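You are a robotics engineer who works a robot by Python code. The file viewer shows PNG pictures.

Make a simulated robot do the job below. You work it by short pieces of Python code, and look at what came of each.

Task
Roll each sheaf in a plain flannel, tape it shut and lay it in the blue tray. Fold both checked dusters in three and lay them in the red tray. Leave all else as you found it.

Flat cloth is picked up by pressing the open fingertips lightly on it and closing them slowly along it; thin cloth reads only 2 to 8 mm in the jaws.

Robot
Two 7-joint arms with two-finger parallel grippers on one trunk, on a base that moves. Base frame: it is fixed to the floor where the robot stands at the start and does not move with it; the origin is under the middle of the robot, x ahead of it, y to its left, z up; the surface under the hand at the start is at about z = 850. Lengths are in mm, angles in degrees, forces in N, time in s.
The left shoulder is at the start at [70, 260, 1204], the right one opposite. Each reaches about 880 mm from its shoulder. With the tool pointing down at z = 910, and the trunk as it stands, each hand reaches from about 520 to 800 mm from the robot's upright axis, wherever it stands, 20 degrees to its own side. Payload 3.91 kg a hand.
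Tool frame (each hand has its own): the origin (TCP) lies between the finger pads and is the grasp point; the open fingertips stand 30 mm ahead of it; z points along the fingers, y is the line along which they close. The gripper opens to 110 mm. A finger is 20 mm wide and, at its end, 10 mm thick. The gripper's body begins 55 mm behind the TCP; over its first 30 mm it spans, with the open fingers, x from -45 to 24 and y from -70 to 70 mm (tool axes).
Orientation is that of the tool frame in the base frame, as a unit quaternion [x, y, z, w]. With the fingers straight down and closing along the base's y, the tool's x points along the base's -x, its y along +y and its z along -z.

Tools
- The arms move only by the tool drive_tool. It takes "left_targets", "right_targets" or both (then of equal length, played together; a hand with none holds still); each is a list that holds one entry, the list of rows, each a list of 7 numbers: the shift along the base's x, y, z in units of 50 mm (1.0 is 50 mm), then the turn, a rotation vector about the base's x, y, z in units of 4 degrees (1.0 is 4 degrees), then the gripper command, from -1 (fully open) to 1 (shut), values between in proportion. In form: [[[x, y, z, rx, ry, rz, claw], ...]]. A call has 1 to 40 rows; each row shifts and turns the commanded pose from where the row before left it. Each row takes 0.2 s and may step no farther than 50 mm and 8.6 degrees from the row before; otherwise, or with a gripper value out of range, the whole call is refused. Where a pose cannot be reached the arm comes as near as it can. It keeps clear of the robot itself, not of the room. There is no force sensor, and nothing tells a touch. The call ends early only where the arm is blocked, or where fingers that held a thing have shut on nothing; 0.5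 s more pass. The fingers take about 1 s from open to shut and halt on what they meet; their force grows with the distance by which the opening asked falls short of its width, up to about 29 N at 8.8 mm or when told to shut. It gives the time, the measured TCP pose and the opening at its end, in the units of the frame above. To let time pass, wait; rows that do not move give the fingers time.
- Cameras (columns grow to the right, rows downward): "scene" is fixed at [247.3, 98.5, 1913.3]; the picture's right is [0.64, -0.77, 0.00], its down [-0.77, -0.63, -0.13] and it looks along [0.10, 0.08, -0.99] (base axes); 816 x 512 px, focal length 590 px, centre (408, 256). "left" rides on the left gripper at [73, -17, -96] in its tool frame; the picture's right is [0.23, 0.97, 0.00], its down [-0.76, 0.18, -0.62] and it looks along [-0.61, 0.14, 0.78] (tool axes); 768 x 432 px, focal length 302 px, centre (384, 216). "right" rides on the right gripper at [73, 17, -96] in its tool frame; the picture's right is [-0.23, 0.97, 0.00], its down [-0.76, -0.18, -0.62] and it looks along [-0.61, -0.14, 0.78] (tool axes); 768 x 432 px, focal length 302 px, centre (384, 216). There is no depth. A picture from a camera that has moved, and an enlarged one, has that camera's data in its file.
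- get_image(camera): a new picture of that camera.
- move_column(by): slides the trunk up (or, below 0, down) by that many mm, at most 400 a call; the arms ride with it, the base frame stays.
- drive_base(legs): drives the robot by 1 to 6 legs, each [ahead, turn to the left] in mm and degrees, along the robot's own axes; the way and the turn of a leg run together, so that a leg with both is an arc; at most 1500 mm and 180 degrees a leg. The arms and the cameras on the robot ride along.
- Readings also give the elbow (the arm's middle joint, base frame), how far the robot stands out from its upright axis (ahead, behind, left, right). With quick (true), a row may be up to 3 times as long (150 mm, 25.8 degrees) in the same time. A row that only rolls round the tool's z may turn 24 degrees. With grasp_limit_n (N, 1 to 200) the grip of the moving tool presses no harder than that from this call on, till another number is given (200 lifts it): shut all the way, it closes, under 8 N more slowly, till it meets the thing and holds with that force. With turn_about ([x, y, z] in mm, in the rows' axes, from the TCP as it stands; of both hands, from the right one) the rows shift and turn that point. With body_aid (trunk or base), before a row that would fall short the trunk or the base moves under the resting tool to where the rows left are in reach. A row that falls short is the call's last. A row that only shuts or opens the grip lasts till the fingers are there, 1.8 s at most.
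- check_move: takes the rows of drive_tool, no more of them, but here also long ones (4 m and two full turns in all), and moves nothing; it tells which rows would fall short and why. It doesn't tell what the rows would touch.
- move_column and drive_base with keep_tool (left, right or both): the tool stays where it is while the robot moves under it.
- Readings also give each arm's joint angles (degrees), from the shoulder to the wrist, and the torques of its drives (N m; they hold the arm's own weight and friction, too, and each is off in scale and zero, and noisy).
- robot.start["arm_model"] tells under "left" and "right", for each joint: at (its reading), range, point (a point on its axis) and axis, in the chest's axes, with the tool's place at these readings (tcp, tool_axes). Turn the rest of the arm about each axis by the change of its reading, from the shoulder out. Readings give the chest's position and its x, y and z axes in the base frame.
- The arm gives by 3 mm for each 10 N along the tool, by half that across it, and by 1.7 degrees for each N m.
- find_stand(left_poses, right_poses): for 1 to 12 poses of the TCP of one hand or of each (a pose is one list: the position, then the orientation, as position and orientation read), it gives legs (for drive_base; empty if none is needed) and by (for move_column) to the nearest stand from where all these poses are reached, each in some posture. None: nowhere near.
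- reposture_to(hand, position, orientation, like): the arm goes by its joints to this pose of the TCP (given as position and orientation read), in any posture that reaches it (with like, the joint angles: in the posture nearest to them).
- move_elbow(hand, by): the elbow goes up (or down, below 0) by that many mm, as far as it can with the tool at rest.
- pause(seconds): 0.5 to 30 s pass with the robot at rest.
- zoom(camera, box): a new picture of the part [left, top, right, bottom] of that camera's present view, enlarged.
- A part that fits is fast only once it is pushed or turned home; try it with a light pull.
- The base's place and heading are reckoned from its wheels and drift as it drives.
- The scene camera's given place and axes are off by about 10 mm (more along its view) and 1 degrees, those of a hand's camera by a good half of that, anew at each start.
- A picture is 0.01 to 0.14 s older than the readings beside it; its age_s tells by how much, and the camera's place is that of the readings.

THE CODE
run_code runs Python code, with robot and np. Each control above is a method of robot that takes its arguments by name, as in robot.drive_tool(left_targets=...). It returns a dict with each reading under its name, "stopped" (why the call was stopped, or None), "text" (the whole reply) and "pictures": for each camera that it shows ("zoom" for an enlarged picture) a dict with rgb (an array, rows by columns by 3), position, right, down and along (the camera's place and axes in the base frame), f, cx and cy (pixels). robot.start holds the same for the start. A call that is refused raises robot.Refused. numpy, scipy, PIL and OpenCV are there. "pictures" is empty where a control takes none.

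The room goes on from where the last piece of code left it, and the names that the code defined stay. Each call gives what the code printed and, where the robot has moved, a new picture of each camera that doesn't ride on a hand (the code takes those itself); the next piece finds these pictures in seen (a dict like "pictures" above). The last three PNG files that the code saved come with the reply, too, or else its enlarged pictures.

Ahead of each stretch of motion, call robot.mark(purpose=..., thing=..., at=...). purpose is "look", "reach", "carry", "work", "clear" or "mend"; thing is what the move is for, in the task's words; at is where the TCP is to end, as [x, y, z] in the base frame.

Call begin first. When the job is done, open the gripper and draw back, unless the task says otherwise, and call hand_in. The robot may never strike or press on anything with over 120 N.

Request:
begin()

```text
The code runs in /workdir/runs/start0.
t: 0.0
left_position: [475.3, 331.7, 1147.5]
left_orientation: [0.001, 1.0, 0.001, 0.002]
left_finger_gap: 109.9
left_joint angles: [141.6, 39.0, -129.1, 110.0, -74.8, 34.5, 151.9]
left_joint torques: [11.96, -9.08, 7.05, -4.39, -0.07, -0.04, -0.13]
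left_elbow: [277.0, 480.0, 1434.0]
right_position: [316.7, -12.9, 1186.3]
right_orientation: [0.002, 1.0, -0.001, -0.001]
right_finger_gap: 109.9
right_joint angles: [134.8, 5.3, -85.5, 120.8, -70.0, 41.8, -144.8]
right_joint torques: [13.78, 4.82, 5.73, -4.6, 0.01, 0.02, -0.05]
right_elbow: [338.0, -264.0, 1473.0]
trunk travel left (down, up): [-714.0, 226.0]
robot x, y, heading: [0.9, 0.2, -0.3]
stands out: [530.0, 280.0, 560.0, 330.0]
chest position: [0.2, 0.2, 1203.8]
chest axes: [[1.0, 0.0, -0.0002], [0.0, 1.0, -0.0002], [0.0002, 0.0002, 1.0]]
at 0 s; pictures: scene
```

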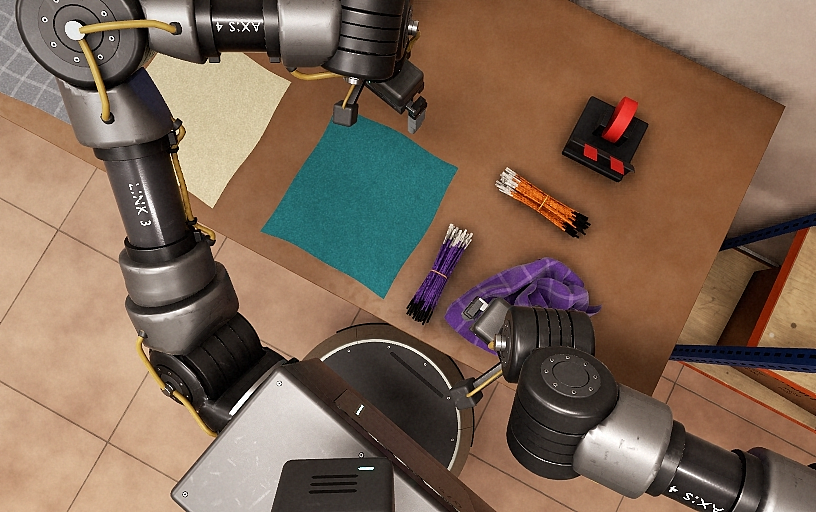

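```python
import numpy as np, json
from PIL import Image
print({k:v for k,v in robot.start.items() if k not in('pictures','text')})
for c in ['scene','left','right']:
    r=robot.get_image(camera=c)
    p=r['pictures'][c]
    print(c,{k:v for k,v in p.items() if k!='rgb'})
    im=Image.fromarray(p['rgb']); im=im.resize((im.width*2,im.height*2),Image.LANCZOS); im.save(f'{c}.png')
```

```text
{'stopped': None, 't': 0.0, 'left_position': [475.3, 331.7, 1147.5], 'left_orientation': [0.001, 1.0, 0.001, 0.002], 'left_finger_gap': 109.9, 'left_joint angles': [141.6, 39.0, -129.1, 110.0, -74.8, 34.5, 151.9], 'left_joint torques': [11.96, -9.08, 7.05, -4.39, -0.07, -0.04, -0.13], 'left_elbow': [277.0, 480.0, 1434.0], 'right_position': [316.7, -12.9, 1186.3], 'right_orientation': [0.002, 1.0, -0.001, -0.001], 'right_finger_gap': 109.9, 'right_joint angles': [134.8, 5.3, -85.5, 120.8, -70.0, 41.8, -144.8], 'right_joint torques': [13.78, 4.82, 5.73, -4.6, 0.01, 0.02, -0.05], 'right_elbow': [338.0, -264.0, 1473.0], 'trunk travel left (down, up)': [-714.0, 226.0], 'robot x, y, heading': [0.9, 0.2, -0.3], 'stands out': [530.0, 280.0, 560.0, 330.0], 'chest position': [0.2, 0.2, 1203.8], 'chest axes': [[1.0, 0.0, -0.0002], [0.0, 1.0, -0.0002], [0.0002, 0.0002, 1.0]], 'arm_model': {'left': {'at': [141.59, 39.04, -129.08, 109.98, -74.82, 34.46, 151.88], 'range': [[-66.0, 170.0], [-23.0, 147.0], [-147.0, 147.0], [2.0, 144.0], [-84.0, 84.0], [-115.0, 115.0], [-172.0, 172.0]], 'point': [[69.8, 187.6, 0.1], [69.8, 260.0, 0.1], [124.6, 331.4, 69.2], [277.1, 479.6, 230.3], [435.3, 310.1, 197.8], [474.3, 330.9, 134.1], [474.5, 331.0, 79.1]], 'axis': [[0.0, -1.0, -0.0002], [-0.7837, -0.0001, 0.6211], [-0.4824, -0.6297, -0.6088], [0.3618, 0.4897, -0.7932], [-0.7259, -0.3858, -0.5693], [-0.4698, 0.8828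, 0.0007], [-0.0034, -0.0026, 1.0]], 'slides': [False, False, False, False, False, False, False], 'tcp': [474.9, 331.4, -55.9], 'tool_axes': [[-1.0, 0.0018, -0.0033], [0.0018, 1.0, 0.0026], [0.0034, 0.0026, -1.0]]}, 'right': {'at': [134.81, 5.33, -85.49, 120.84, -69.99, 41.78, -144.79], 'range': [[-66.0, 170.0], [-23.0, 147.0], [-147.0, 147.0], [2.0, 144.0], [-84.0, 84.0], [-115.0, 115.0], [-172.0, 172.0]], 'point': [[69.8, -188.0, 0.1], [69.8, -260.3, 0.0], [150.0, -270.9, 79.7], [337.4, -264.7, 269.4], [274.3, -42.6, 230.6], [316.5, -13.0, 172.7], [316.4, -13.1, 117.7]], 'axis': [[0.0, -1.0, -0.0002], [0.7049, 0.0001, -0.7093], [0.7062, -0.0929, 0.7018], [-0.7079, -0.0784, 0.702], [0.6116, 0.4291, 0.6647], [-0.5741, 0.8188, -0.0002], [-0.0016, -0.0014, -1.0]], 'slides': [False, False, False, False, False, False, False], 'tcp': [316.2, -13.3, -17.3], 'tool_axes': [[-1.0, 0.0029, 0.0016], [0.0029, 1.0, -0.0014], [-0.0016, -0.0014, -1.0]]}}}
scene {'position': array([ 247.3,   98.5, 1913.3]), 'right': array([ 0.6358, -0.7719,  0.    ]), 'down': array([-0.7655, -0.6305, -0.1286]), 'along': array([ 0.0993,  0.0818, -0.9917]), 'f': 589.8, 'cx': 408.0, 'cy': 256.0, 'age_s': 0.052}
left {'position': array([ 402.6,  314.3, 1242.7]), 'right': array([-2.246e-01,  9.744e-01,  9.000e-04]), 'down': array([0.7594, 0.1745, 0.6268]), 'along': array([ 0.6106,  0.1414, -0.7792]), 'f': 301.7, 'cx': 384.0, 'cy': 216.0, 'age_s': 0.027}
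right {'position': array([ 244.6,    4.6, 1281.4]), 'right': array([ 0.231 ,  0.973 , -0.0025]), 'down': array([ 0.7614, -0.1791,  0.623 ]), 'along': array([ 0.6058, -0.1459, -0.7822]), 'f': 301.7, 'cx': 384.0, 'cy': 216.0, 'age_s': 0.054}
at 0 s; pictures: scene.png, left.png, right.png
```

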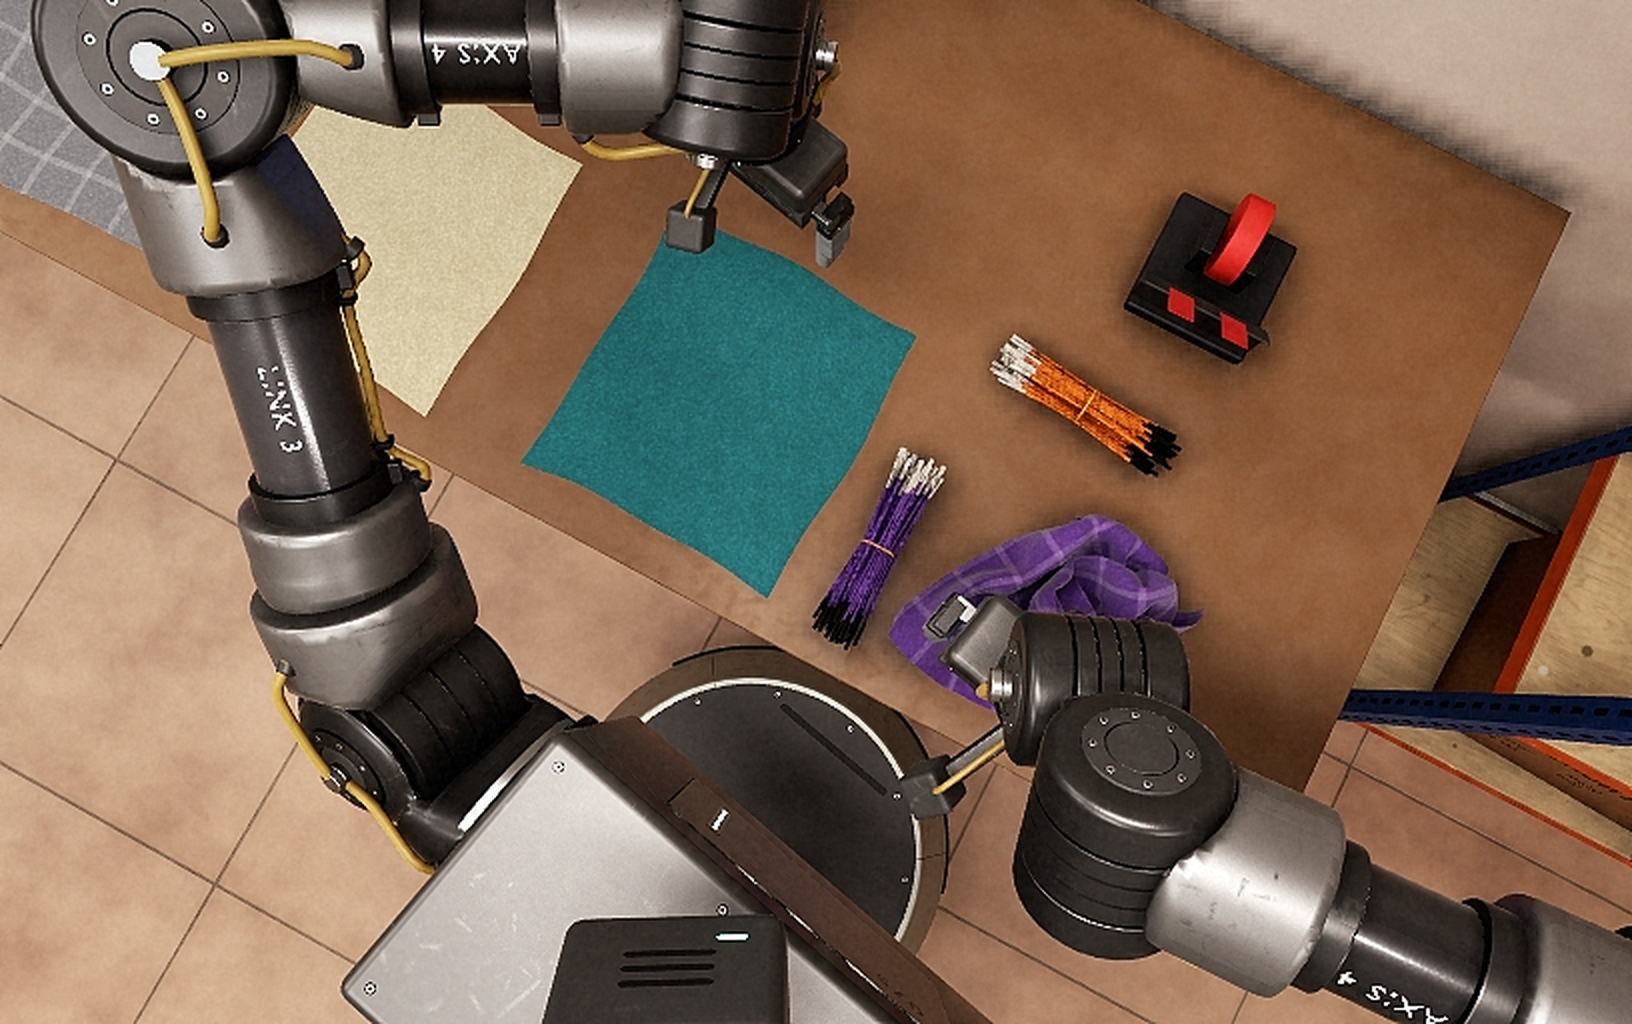

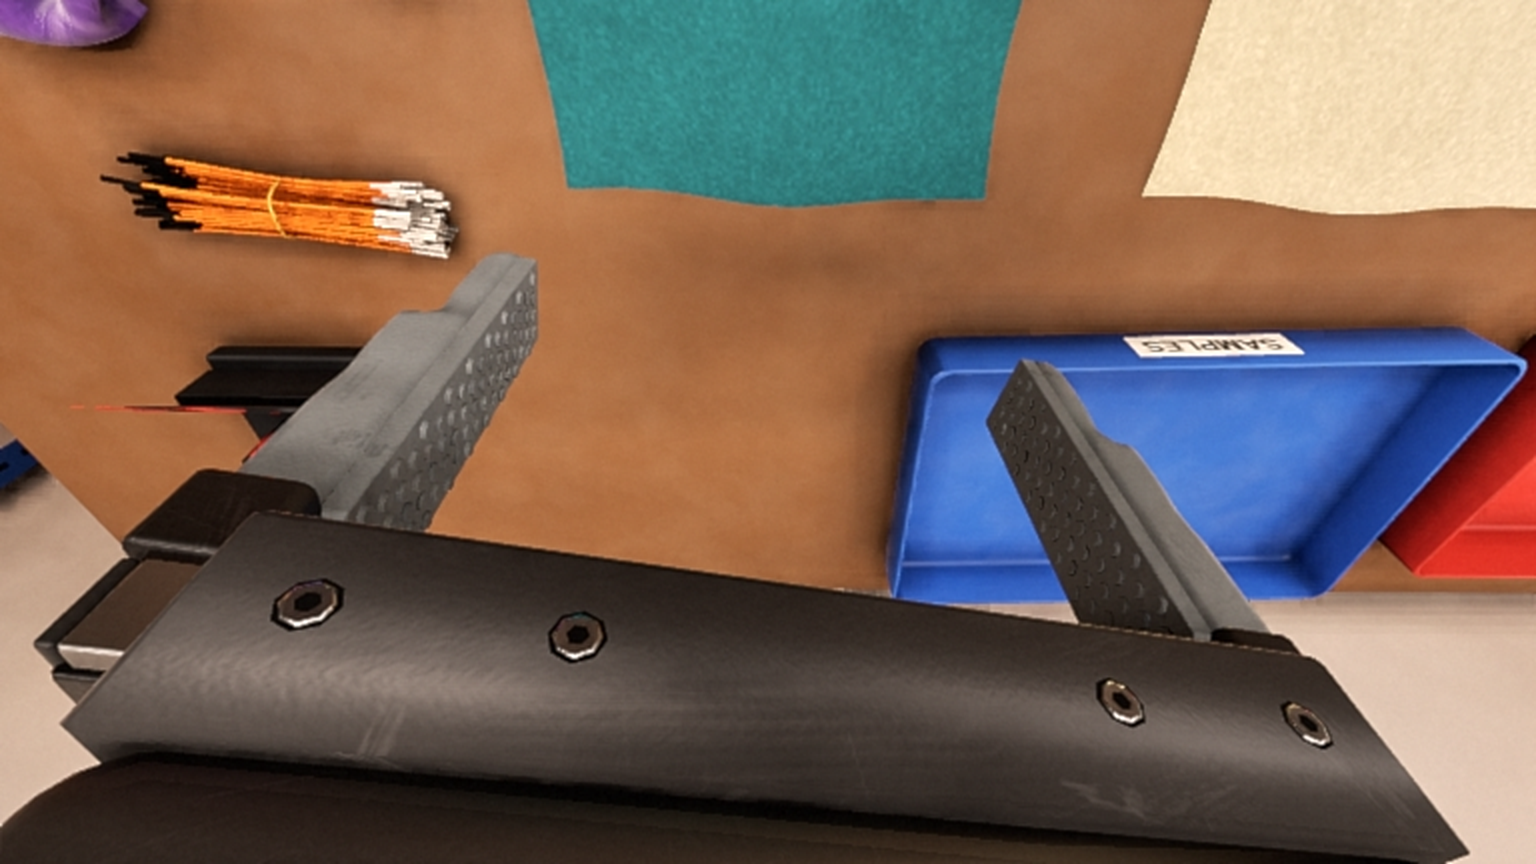

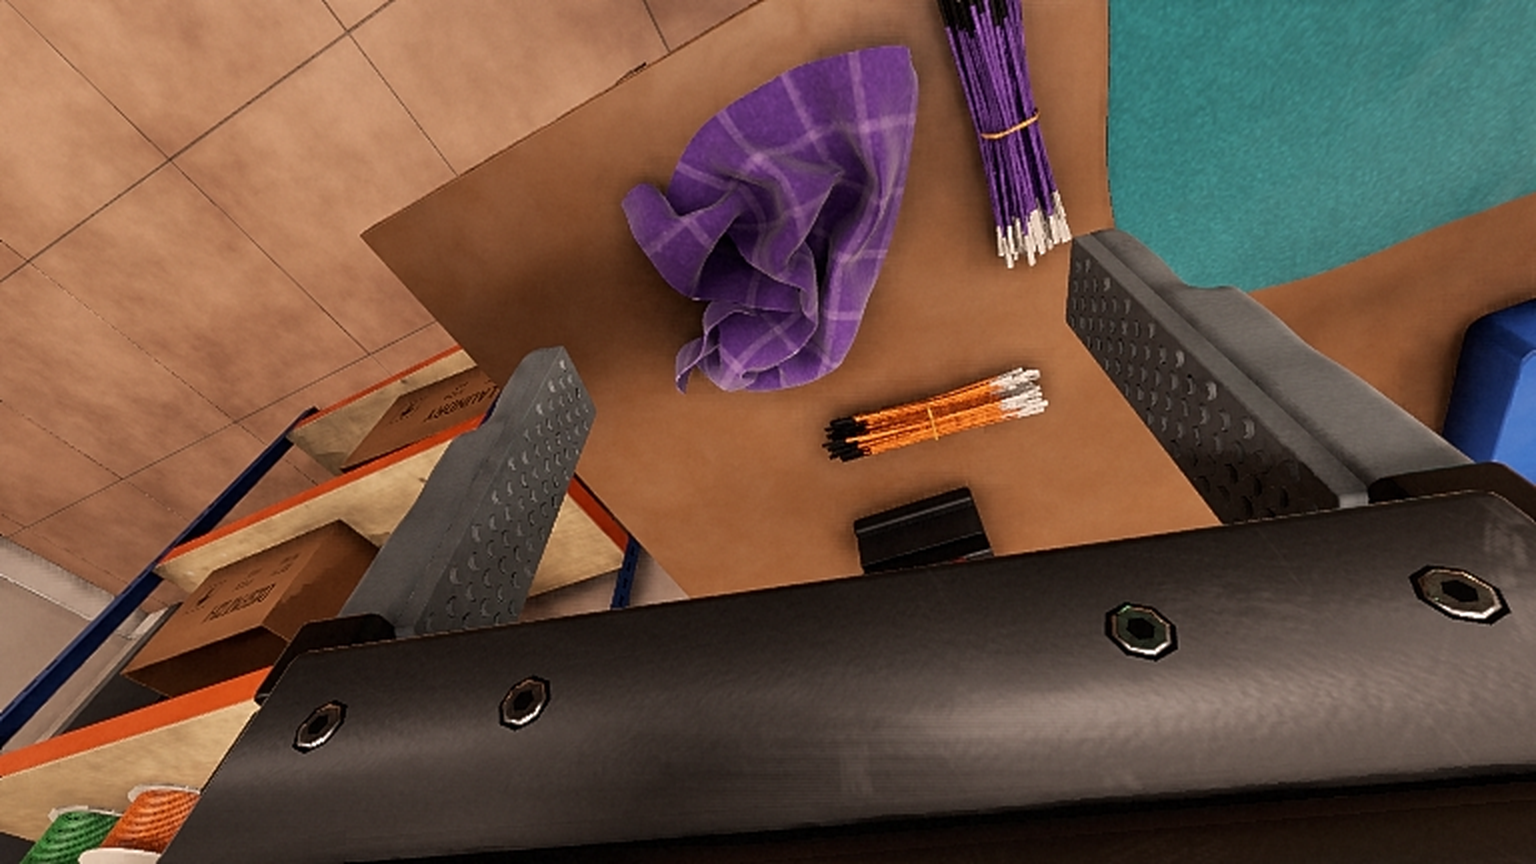

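```python
import cv2
from scipy.spatial.transform import Rotation as Rot
def ray(p,u,v):
    d=np.array(p['along'])+np.array(p['right'])*(u-p['cx'])/p['f']+np.array(p['down'])*(v-p['cy'])/p['f']
    return np.array(p['position'],float),d
def bp(p,u,v,z=850):
    o,d=ray(p,u,v); return o+d*(z-o[2])/d[2]
def proj(p,X):
    X=np.asarray(X,float); d=X-np.array(p['position'])
    a=d@np.array(p['along'])
    return np.stack([p['cx']+p['f']*(d@np.array(p['right']))/a,p['cy']+p['f']*(d@np.array(p['down']))/a],-1)
def tri(obs):
    A=np.zeros((3,3));b=np.zeros(3)
    for p,u,v in obs:
        o,d=ray(p,u,v);d=d/np.linalg.norm(d);M=np.eye(3)-np.outer(d,d);A+=M;b+=M@o
    X=np.linalg.solve(A,b)
    return X,[np.round(proj(p,X)-[u,v],1) for p,u,v in obs]
def ortho(p,x0,x1,y0,y1,z=850,s=1.0,grid=100,name=None):
    # up = +x, left = +y
    H=int((x1-x0)*s);W=int((y1-y0)*s)
    xs=x1-(np.arange(H)+.5)/s; ys=y1-(np.arange(W)+.5)/s
    X,Y=np.meshgrid(xs,ys,indexing='ij')
    P=np.stack([X,Y,np.full_like(X,z)],-1)
    uv=proj(p,P).astype(np.float32)
    a=(P-np.array(p['position']))@np.array(p['along'])
    uv[a<1]=-10
    im=cv2.remap(np.ascontiguousarray(p['rgb']),uv[...,0]-.5,uv[...,1]-.5,cv2.INTER_CUBIC)
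    if grid:
        ov=im.copy()
        for x in np.arange(np.ceil(x0/grid)*grid,x1,grid):
            r=int((x1-x)*s);cv2.line(ov,(0,r),(W,r),(255,255,255),1)
        for y in np.arange(np.ceil(y0/grid)*grid,y1,grid):
            c=int((y1-y)*s);cv2.line(ov,(c,0),(c,H),(255,255,255),1)
        im=cv2.addWeighted(im,.7,ov,.3,0)
        for x in np.arange(np.ceil(x0/grid)*grid,x1,grid):
            r=int((x1-x)*s);cv2.putText(im,f'{x:.0f}',(2,r-2),0,.45,(255,255,0),1)
        for y in np.arange(np.ceil(y0/grid)*grid,y1,grid):
            c=int((y1-y)*s);cv2.putText(im,f'{y:.0f}',(c+2,12),0,.45,(255,255,0),1)
    if name: Image.fromarray(im).save(name)
    return im
def pic(c): return robot.get_image(camera=c)['pictures'][c]
def zoom(c,box): return robot.zoom(camera=c,box=list(box))['pictures']['zoom']
def save(p,name,k=1):
    im=Image.fromarray(p['rgb'] if isinstance(p,dict) else p)
    if k!=1: im=im.resize((int(im.width*k),int(im.height*k)),Image.LANCZOS)
    im.save(name)
S0=pic('scene');L0=pic('left');R0=pic('right')
ortho(S0,100,1100,-600,1200,s=.85,name='o_s.png')
ortho(L0,100,1100,-600,1200,s=.85,name='o_l.png')
ortho(R0,100,1100,-600,1200,s=.85,name='o_r.png')
```

```text
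at 0 s; pictures: o_s.png, o_l.png, o_r.png
```

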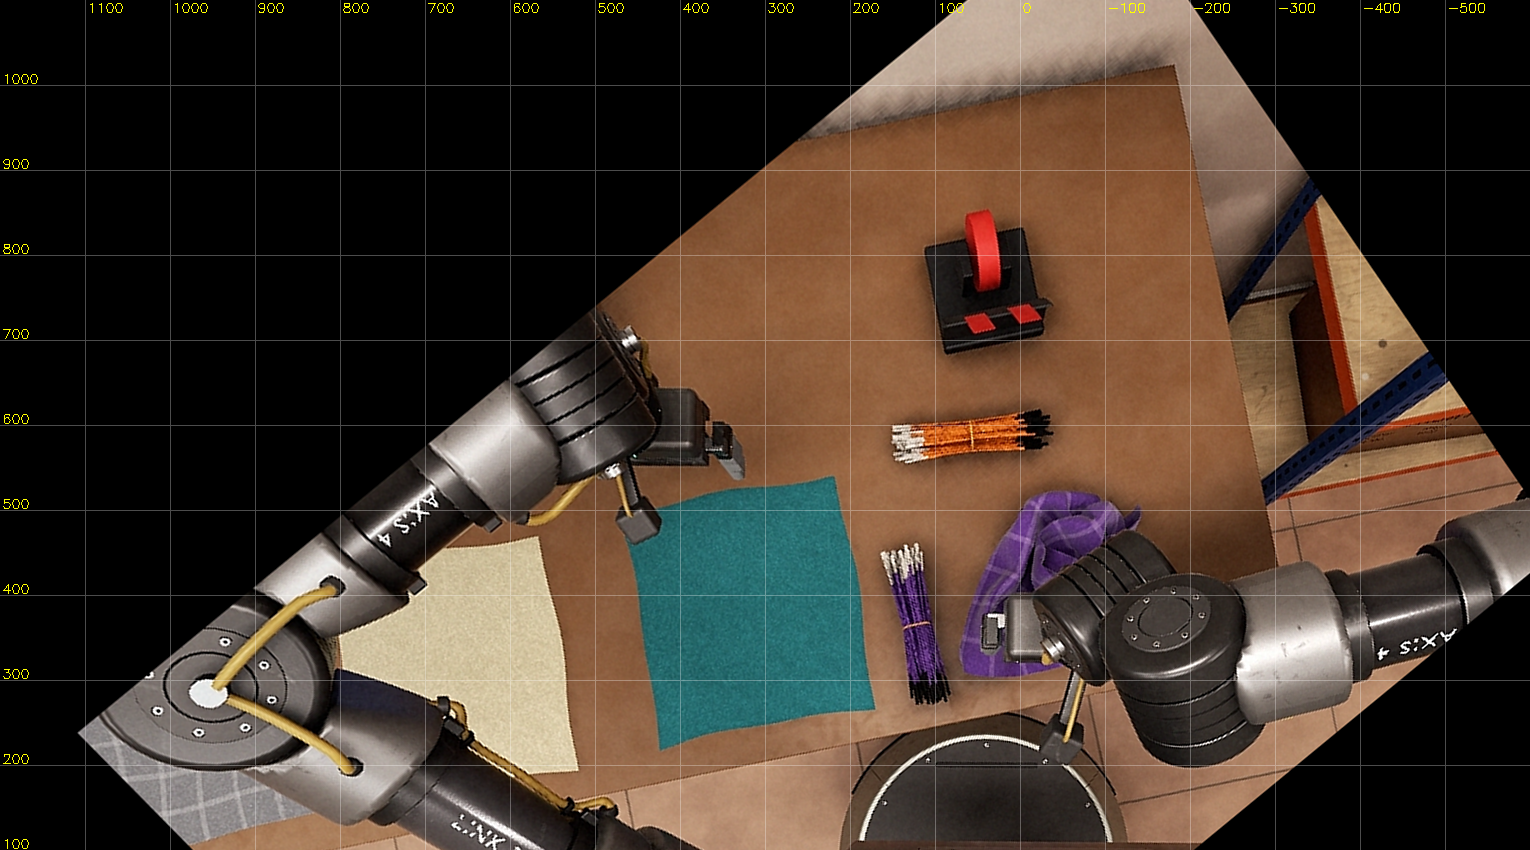

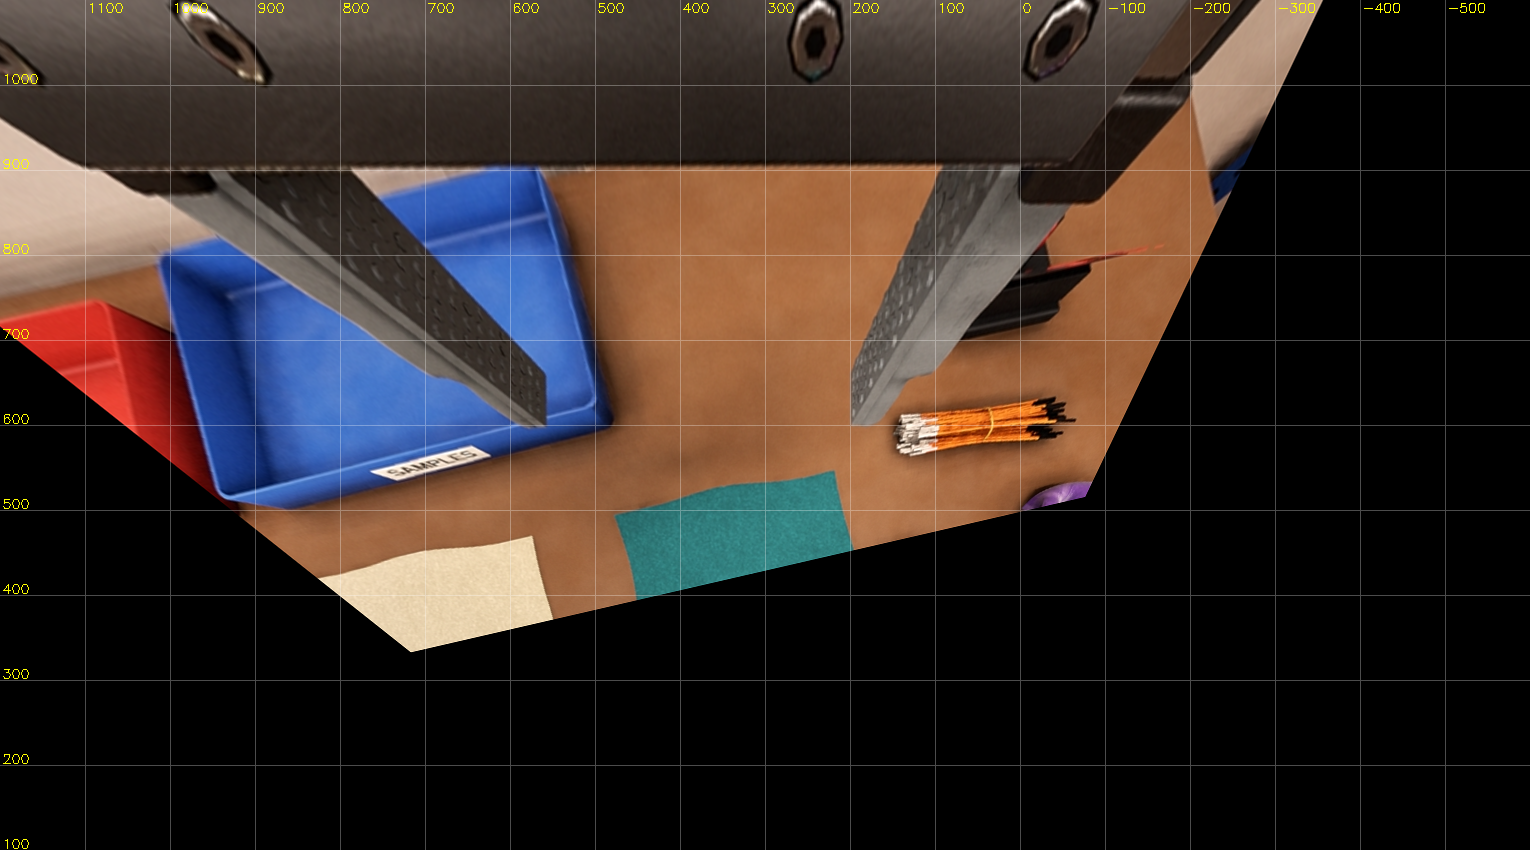

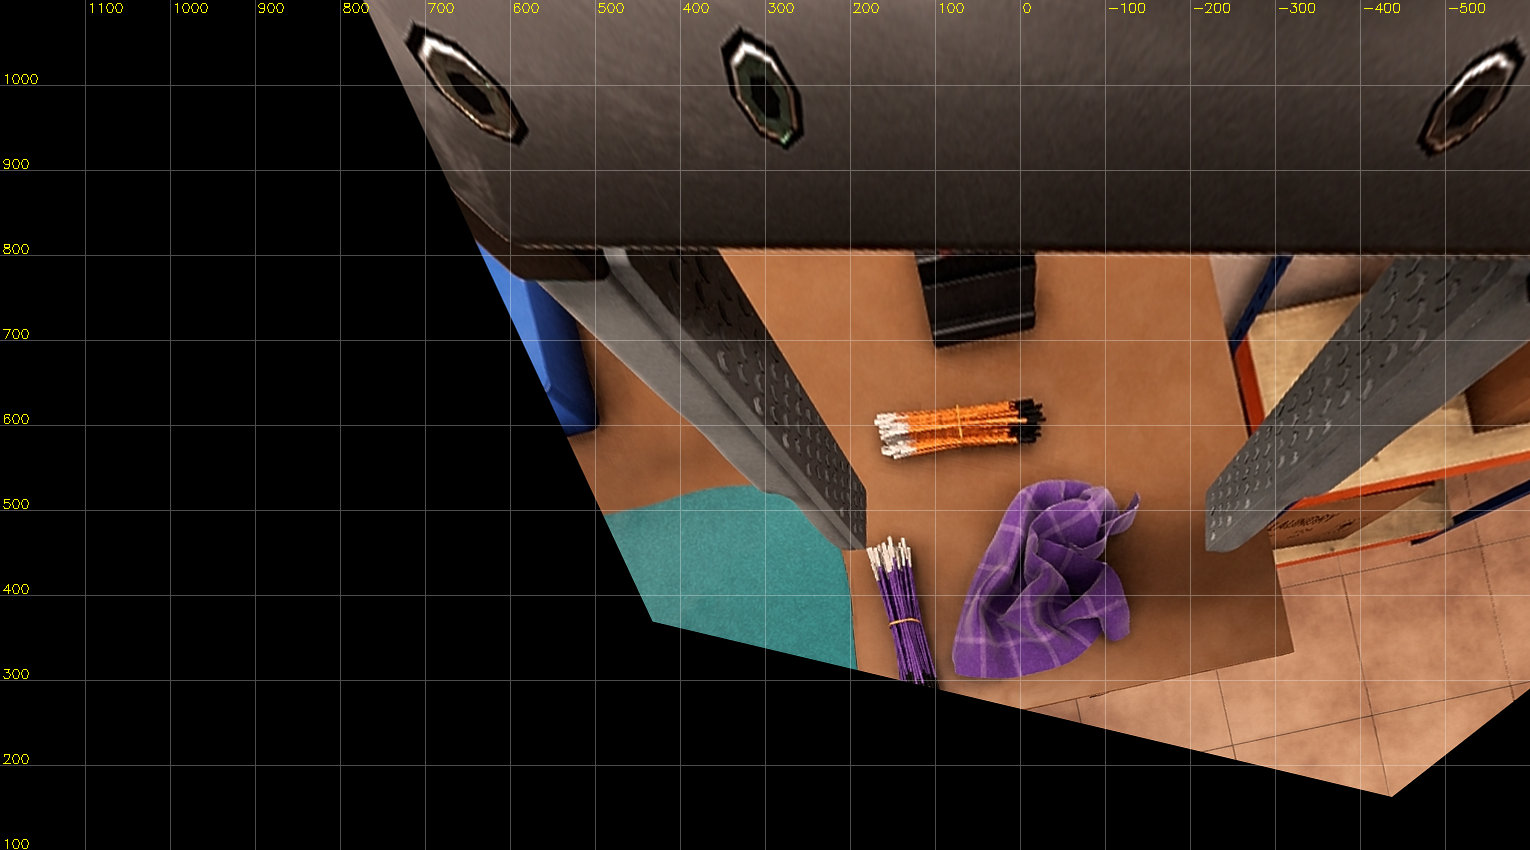

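```python
save(zoom('scene',(545,80,675,200)),'z1.png')
save(zoom('scene',(390,150,620,340)),'z2.png')
save(zoom('left',(20,60,260,260)),'z3.png')
```

```text
at 0 s; pictures: z1.png, z2.png, z3.png
```

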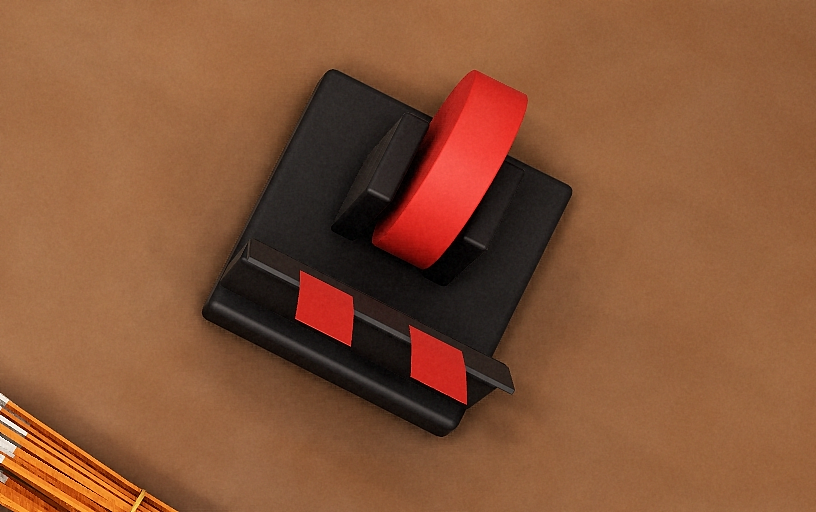

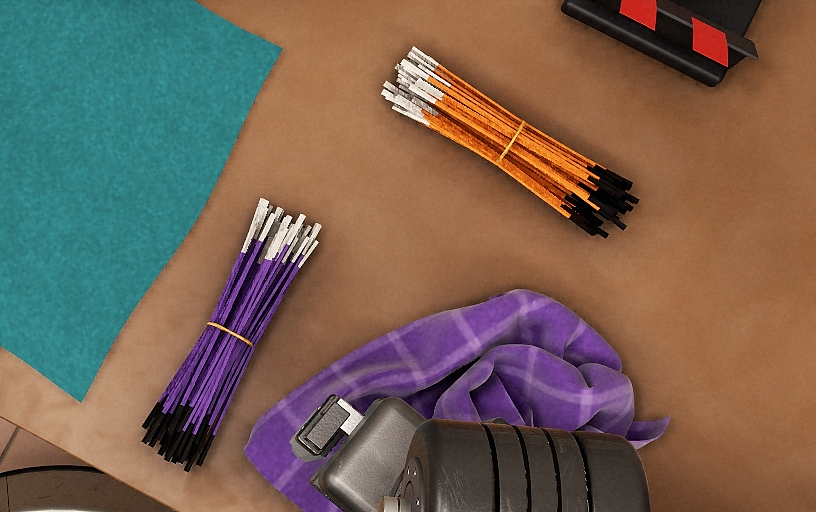

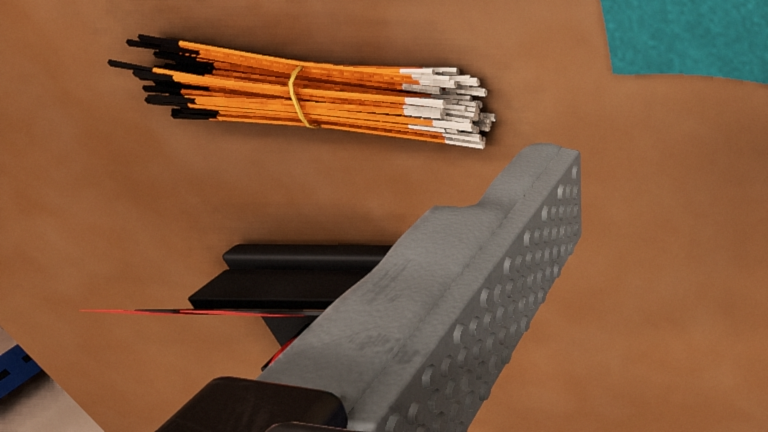

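```python
# table edge
e1=bp(S0,0,116);e2=bp(S0,515,389.5);c1=bp(S0,785,106.5);c2=bp(S0,660,376);c3=bp(S0,570,0)
print(e1,e2,c1,c2,c3)
for a,b in((e2,e1),(c1,c3),(c2,c1)):
    d=b-a;print(np.degrees(np.arctan2(d[1],d[0])))
# teal corner triangulation
print(tri([(S0,457.5,168.5),(L0,283.5,93.5)]))
print(tri([(S0,291,82),(L0,571.5,98)]))
print(tri([(S0,543.5,202),(L0,135,103),(R0,466.5,211.5)]))
AM=robot.start['arm_model']
def fk(h,q,allp=False):
    m=AM[h];T=np.eye(4);pts=[];axs=[]
    for i in range(7):
        a=np.array(m['axis'][i]);a=a/np.linalg.norm(a);p=np.array(m['point'][i])
        pts.append(T[:3,:3]@p+T[:3,3]);axs.append(T[:3,:3]@a)
        R=Rot.from_rotvec(a*np.radians(q[i]-m['at'][i])).as_matrix()
        M=np.eye(4);M[:3,:3]=R;M[:3,3]=p-R@p;T=T@M
    P=T[:3,:3]@np.array(m['tcp'])+T[:3,3];R=T[:3,:3]@np.array(m['tool_axes']).T
    return (P,R,np.array(pts),np.array(axs)) if allp else (P,R)
for h in AM:
    P,R,pts,axs=fk(h,AM[h]['at'],True);print(np.linalg.norm(np.diff(np.vstack([pts,P]),axis=0),axis=1))
r=robot.check_move(right_targets=[[[1,1,-6,0,0,0,-1]]]);print(r['text'])
r=robot.check_move(left_targets=[[[-3,0,-5.4,0,0,0,-1]]]);print(r['text'])
```

```text
[ 71.61044593 945.25801607 850.        ] [ 290.39816461 -110.81305488  850.        ] [1023.05853125 -180.63539086  850.        ] [ 472.11273964 -294.58199008  850.        ] [936.028906   261.47853357 850.        ]
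101.70446938560201
101.13622523857612
11.685162127354465
(array([539.39869301, 219.3026727 , 858.26162469]), [array([ 0.8, -1.7]), array([-0.4, -2.9])])
(array([463.74484747, 555.10927171, 879.11868179]), [array([ 0.2, -0.4]), array([ 0.1, -0.6])])
(array([576.95720773,  62.09188551, 887.95305166]), [array([-1.5, -1. ]), array([ 1.2, -3.4]), array([-1.9,  3.1])])
[ 72.4        113.47162641 266.78212084 234.12334356  77.53276727
  55.00045454 135.00118518]
[ 72.30006916 113.56271395 266.72699526 234.12701681  77.52038442
  55.00018182 135.0002963 ]
every row is in reach
every row is in reach
at 0 s; pictures: scene
```

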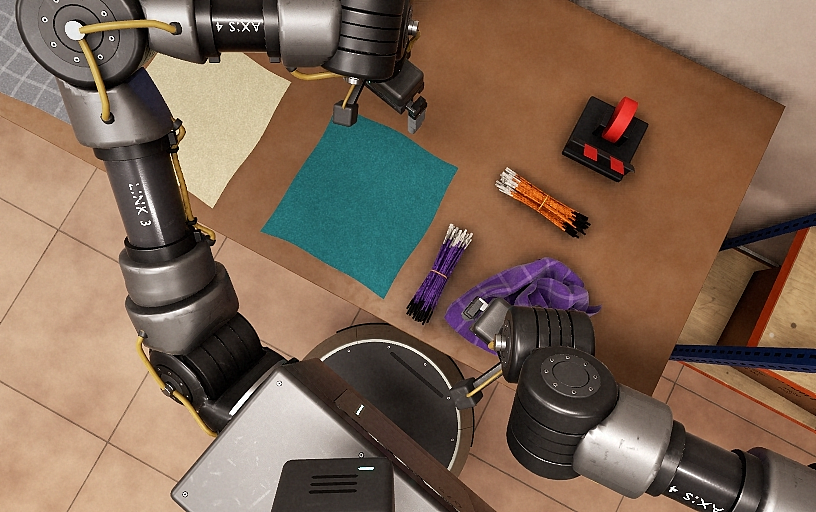

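```python
from scipy.optimize import least_squares
TH=np.radians(11.5)
RT=Rot.from_euler('z',TH).as_matrix()
def W(u,v,z=0): return RT@np.array([u,v,z],float)
def TF(p): return RT.T@np.asarray(p,float)
R_DOWN=np.diag([-1.,1,-1])
def ik(h,P,R,q0,w=0.0):
    lo,hi=np.array(AM[h]['range']).T; mid=(lo+hi)/2; half=(hi-lo)/2
    q=np.clip(np.array(q0,float),lo+1,hi-1)
    for it in range(150):
        p,r,pts,axs=fk(h,q,True)
        e=np.r_[P-p,Rot.from_matrix(R@r.T).as_rotvec()*200]
        J=np.vstack([np.cross(axs,p-pts).T,axs.T*200])*np.pi/180
        Ji=J.T@np.linalg.inv(J@J.T+1e-2*np.eye(6))
        dq=Ji@e
        x=(q-mid)/half
        g=-x**7*half*0.15 if it<120 else 0*q
        dq=dq+(np.eye(7)-Ji@J)@g
        m=np.abs(dq).max()
        if m>15:dq*=15/m
        q=np.clip(q+dq,lo,hi)
        if m<0.05 and np.linalg.norm(e)<.3:break
    p,r,pts,axs=fk(h,q,True)
    err=np.linalg.norm(np.r_[P-p,Rot.from_matrix(R@r.T).as_rotvec()*200])
    return q,err,np.min(np.minimum(q-lo,hi-q)),pts[3]
def ori(yaw=0,pitch=0,roll=0):
    # in table axes: yaw about z of the default down pose, then pitch (fingers swing toward +u), roll (fingers swing toward +v)
    return Rot.from_euler('x',roll,degrees=True).as_matrix()@Rot.from_euler('y',-pitch,degrees=True).as_matrix()@Rot.from_euler('z',yaw,degrees=True).as_matrix()@R_DOWN
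for zc in (1204,1300,1400):
    print('chest',zc)
    for x in (300,400,500,600,700):
        row=[]
        for y in (-500,-350,-200,-50,100,250):
            q,err,m,el=ik('right',np.array([x,y,880-zc]),ori(),AM['right']['at'])
            row.append(f'{m:4.0f}/{q[6]:4.0f}' if err<2 else '    --   ')
        print(x,' '.join(row))
```

```text
chest 1204
300     --        --        --      11/-137    0/-142     --   
400     --        --        --      12/-160    3/-157     --   
500     --        --        --       0/-172     --        --   
600     --        --        --        --        --        --   
700     --        --        --        --        --        --   
chest 1300
300     --        --       9/-163   15/-148    0/-151     --   
400     --        --        --       5/-167    1/-163     --   
500     --        --        --       0/-172     --        --   
600     --        --        --        --        --        --   
700     --        --        --        --        --        --   
chest 1400
300     --        --        --       8/-164    0/-163     --   
400     --        --        --       0/-172     --        --   
500     --        --        --        --        --        --   
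600     --        --        --        --        --        --   
700     --        --        --        --        --        --
at 0 s; pictures: none, as the robot has not moved
```

```python
q0=np.array(AM['right']['at']);q0[6]=0
for zc in (1204,1300,1400):
    print('chest',zc)
    for x in (300,400,500,600,700):
        row=[]
        for y in (-500,-350,-200,-50,100,250):
            q,err,m,el=ik('right',np.array([x,y,880-zc]),ori(180),q0)
            row.append(f'{m:4.0f}/{q[6]:4.0f}/{el[2]:4.0f}' if err<2 else '      --      ')
        print(x,' '.join(row))
for yaw in (90,180,270):
    print(yaw,np.round(ik('right',np.array([500,-100,880-1250]),ori(yaw),q0)[0]), ori(yaw)[:,0].round())
ql=np.array(AM['left']['at']);ql[6]=0
for yaw in (90,180,270):
    print(yaw,np.round(ik('left',np.array([500,100,880-1250]),ori(yaw),ql)[0]))
```

```text
chest 1204
300    4/ -50/ -12       --             --         11/  43/  33    1/  37/  23       --      
400    7/ -54/  -2   10/ -21/  10   13/   6/  23   16/  19/  31    6/  17/  21       --      
500   10/ -62/   4   11/ -34/  13   14/ -13/  21   15/  -2/  24    5/  -5/   8       --      
600   10/ -76/  -4   11/ -50/   7   13/ -33/  12   12/ -26/   6       --             --      
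700       --          4/ -62/ -27    8/ -51/ -23       --             --             --      
chest 1300
300   20/ -59/ -49   11/ -21/ -83    9/  17/ -89   13/  32/ -78    2/  27/ -85       --      
400   17/ -61/ -59   14/ -31/ -70   14/  -4/ -73   14/   9/ -69    6/   7/ -79       --      
500   16/ -68/ -63   15/ -42/ -65   15/ -22/ -67   15/ -12/ -68    3/ -18/ -85       --      
600   15/ -85/ -77   15/ -58/ -70   14/ -42/ -71   12/ -38/ -80       --             --      
700       --             --             --             --             --             --      
chest 1400
300   33/ -70/-111   22/ -41/-162   14/  -6/-190   12/  12/-188    6/   7/-195       --      
400   26/ -72/-128   21/ -46/-152   17/ -22/-168   15/  -8/-173    6/ -15/-185       --      
500   23/ -79/-137   21/ -56/-147   18/ -37/-157   16/ -29/-165    2/ -83/-225       --      
600   14/ -72/-157   19/ -75/-151   17/ -61/-158    6/ -38/-151       --             --      
700       --             --             --             --             --             --      
90 [  89.   12. -110.   94.  -69.   -3.   82.] [-0. -1.  0.]
180 [  89.   12. -111.   94.  -69.   -3.   -8.] [ 1. -0.  0.]
270 [  89.   12. -111.   94.  -69.   -3.  -98.] [0. 1. 0.]
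90 [  89.   12. -111.   94.  -69.   -3.  -98.]
180 [  89.   12. -111.   94.  -69.   -3.   -8.]
270 [  89.   12. -110.   94.  -69.   -3.   82.]
at 0 s; pictures: none, as the robot has not moved
```

```python
QN=np.array([89,12,-110,94,-69,-3,0.])
def Rz(a): return Rot.from_euler('z',a,degrees=True).as_matrix()
def feas(h,stand,P,R):
    u,v,hd,zc=stand
    Rb=Rz(hd);Pl=Rb.T@(np.array(P,float)-[u,v,zc]);Rl=Rb.T@R
    best=None
    for q0 in (QN,[30,20,-60,100,-20,0,0]):
        for q7 in (0,120,-120):
            q0=np.array(q0,float);q0[6]=q7
            q,err,m,el=ik(h,Pl,Rl,q0)
            if err<2 and (best is None or m>best[0]+3): best=(m,q,Rb@el+[u,v,zc])
            if best is not None and best[0]>8:return best
    return best
def show(st,L):
    print('stand',st)
    for n,h,P,R in L:
        b=feas(h,st,P,R)
        print(f'  {n:16s}',h[0],'--' if b is None else f'{b[0]:3.0f} {np.round(b[1]).astype(int)} {np.round(b[2]).astype(int)}')
A=[('purple','right',(390,50,890),ori(180)),('orange','right',(590,-60,890),ori(270)),
('tape','right',(660,-130,960),ori(270,35)),('tape2','right',(660,-130,960),ori(90,35)),
('A t pinch far','left',(520,355,880),ori(180)),('A t pinch near','right',(355,355,880),ori(180)),
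('A t lay far','left',(520,210,900),ori(180)),('A t lay near','right',(355,210,900),ori(180)),
('A t stroke0','left',(436,290,910),ori(90,0,-70)),('A t stroke1','left',(436,60,900),ori(90,0,-70)),
('A t tape','right',(436,60,940),ori(180,0,45)),
('A c pinch far','left',(520,710,880),ori(180)),('A c pinch near','right',(355,710,880),ori(180)),
('A c stroke0','left',(436,650,910),ori(90,0,-70)),('A c stroke1','left',(436,420,900),ori(90,0,-70)),
('B t pinch','left',(310,320,880),ori(270)),('B t pinch','right',(310,160,880),ori(270)),
('B t stroke0','right',(380,240,910),ori(180,70)),('B t stroke1','right',(640,240,900),ori(180,70)),
('B c pinch','right',(310,515,880),ori(270)),('B c stroke0','left',(380,595,910),ori(180,70)),
('tray','left',(780,550,920),ori(270,15)),('tray','right',(780,550,920),ori(270,15))]
show((-40,400,0,1280),A)
show((0,300,0,1280),A)
```

```text
stand (-40, 400, 0, 1280)
  purple           r  13 [  82   52 -107  113  -71  -13  -31] [ 282 -141 1237]
  orange           r  16 [  89   31 -131   48  -56   26 -155] [ 366  -35 1253]
  tape             r  16 [  94   50 -125   65  -28    3 -156] [ 294 -133 1279]
  tape2            r  35 [ 71  52 -75  60 -49 -11  -1] [ 275 -141 1205]
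  A t pinch far    l   8 [  81  -15 -108   46  -73    4  -27] [ 382  533 1214]
  A t pinch near   r  14 [  84    4 -112  108  -70  -12   13] [ 406  143 1230]
  A t lay far      l --
  A t lay near     r  13 [  87   27 -113  122  -71  -15    3] [ 378   -8 1247]
  A t stroke0      l  40 [  61   17 -100   87   -8   10 -123] [ 351  742 1095]
  A t stroke1      l   2 [  58  -21 -102   42   -7   17 -119] [ 317  495 1095]
  A t tape         r  30 [ 66  64 -83  94 -54  29 -59] [ 208 -187 1206]
  A c pinch far    l  15 [  83   35 -106   81  -69   -3  -44] [ 354  852 1230]
  A c pinch near   r --
  A c stroke0      l  37 [  65   57 -106   89  -10   46 -135] [ 238  960 1174]
  A c stroke1      l  44 [  60   34 -100   94   -8   19 -128] [ 315  845 1110]
  B t pinch        l   7 [  82  -16 -110   95  -73   -9  111] [ 381  530 1220]
  B t pinch        r  12 [  81   36 -113  130  -72  -23  -88] [ 347  -60 1220]
  B t stroke0      r  13 [-22  -2 -26 128  31 -31 159] [-87 168 920]
  B t stroke1      r  48 [  54   26  -99   85   36  -56 -113] [ 314    1 1070]
  B c pinch        r   2 [  81  -21 -110   87  -73   -7  -72] [ 368  301 1219]
  B c stroke0      l   6 [-24  -1 -18 129  22 -33 166] [-97 644 923]
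  tray             l --
  tray             r --
stand (0, 300, 0, 1280)
  purple           r  13 [  84   38 -111  124  -71  -18   -6] [ 383 -170 1234]
  orange           r  20 [  88   35 -115   72  -64    6 -141] [ 396 -153 1254]
  tape             r  22 [  91   52 -114   87  -37  -17 -150] [ 323 -243 1272]
  tape2            r  32 [ 70  54 -77  85 -52 -25  18] [ 303 -249 1202]
  A t pinch far    l  14 [  84    5 -109   80  -70   -3  -14] [ 446  561 1230]
  A t pinch near   r  11 [  83  -12 -112   99  -71  -10   21] [ 430  148 1225]
  A t lay far      l   4 [  84  -19 -109   53  -73    5  -16] [ 416  411 1233]
  A t lay near     r  14 [  87    9 -114  122  -70  -15   22] [ 447   12 1249]
  A t stroke0      l  42 [  57   33  -98  102  -10    9 -129] [ 349  741 1096]
  A t stroke1      l  22 [  58   -1 -102   76   -5    2 -122] [ 387  525 1074]
  A t tape         r  33 [ 59  61 -77 111 -49  13 -44] [ 255 -276 1178]
  A c pinch far    l  15 [  81   49 -103   86  -69   -5  -53] [ 336  827 1231]
  A c pinch near   r --
  A c stroke0      l  30 [  68   66 -113   86  -11   58 -142] [ 233  894 1200]
  A c stroke1      l  38 [  57   48  -99  102  -10   24 -134] [ 298  823 1128]
  B t pinch        l  12 [  83   -5 -115  118  -72  -17  122] [ 440  498 1224]
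  B t pinch        r  12 [  83   13 -118  132  -72  -25  -64] [ 439  -22 1219]
  B t stroke0      r  16 [-22  -7 -47 122  51 -19 149] [-52 110 927]
  B t stroke1      r  21 [  71   11 -126   87   25  -76  -79] [ 419   -8 1138]
  B c pinch        r --
  B c stroke0      l   1 [ -32    2    8  134   -9  -31 -171] [-107  579  945]
  tray             l  20 [ 65   2  -5  22 -18 -71 -71] [ 427  571 1151]
  tray             r --
at 0 s; pictures: none, as the robot has not moved
```

```python
LOG=[]
ST=dict(robot.start)
def upd(r):
    for k,v in r.items():
        if k not in('pictures','text'): ST[k]=v
    return r
def snap(tag,cams=('scene','left','right')):
    out={}
    for c in cams:
        r=robot.get_image(camera=c);upd(r);p=dict(r['pictures'][c]);p['st']=dict(ST);p['cam']=c;p['tag']=tag;out[c]=p;LOG.append(p)
    return out
def brief(r=None):
    print('t',ST['t'],'stopped',ST.get('stopped'),'base',ST['robot x, y, heading'],'chest',ST['chest position'][2])
    for h in('left','right'):
        print(' ',h,'uvz',np.round(TF(ST[h+'_position']),1),'gap',ST[h+'_finger_gap'],'q',np.round(ST[h+'_joint angles']).astype(int))
P0=snap('start')
robot.mark(purpose='reach',thing='purple sheaf',at=list(W(390,50,1186)))
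r=upd(robot.drive_base(legs=[[0,102.8],[420,0]]));brief()
P1=snap('drive')
save(P1['scene'],'a.png',2);save(P1['right'],'b.png',1.5)
```

```text
t 7.0 stopped None base [-73.2, 409.0, 100.1] chest 1203.9
  left uvz [-312.3  894.4 1148.7] gap 109.9 q [ 142   39 -129  110  -75   34  152]
  right uvz [  29.   728.5 1186.9] gap 109.9 q [ 135    5  -86  121  -70   42 -145]
at 7 s; pictures: scene, a.png, b.png
```

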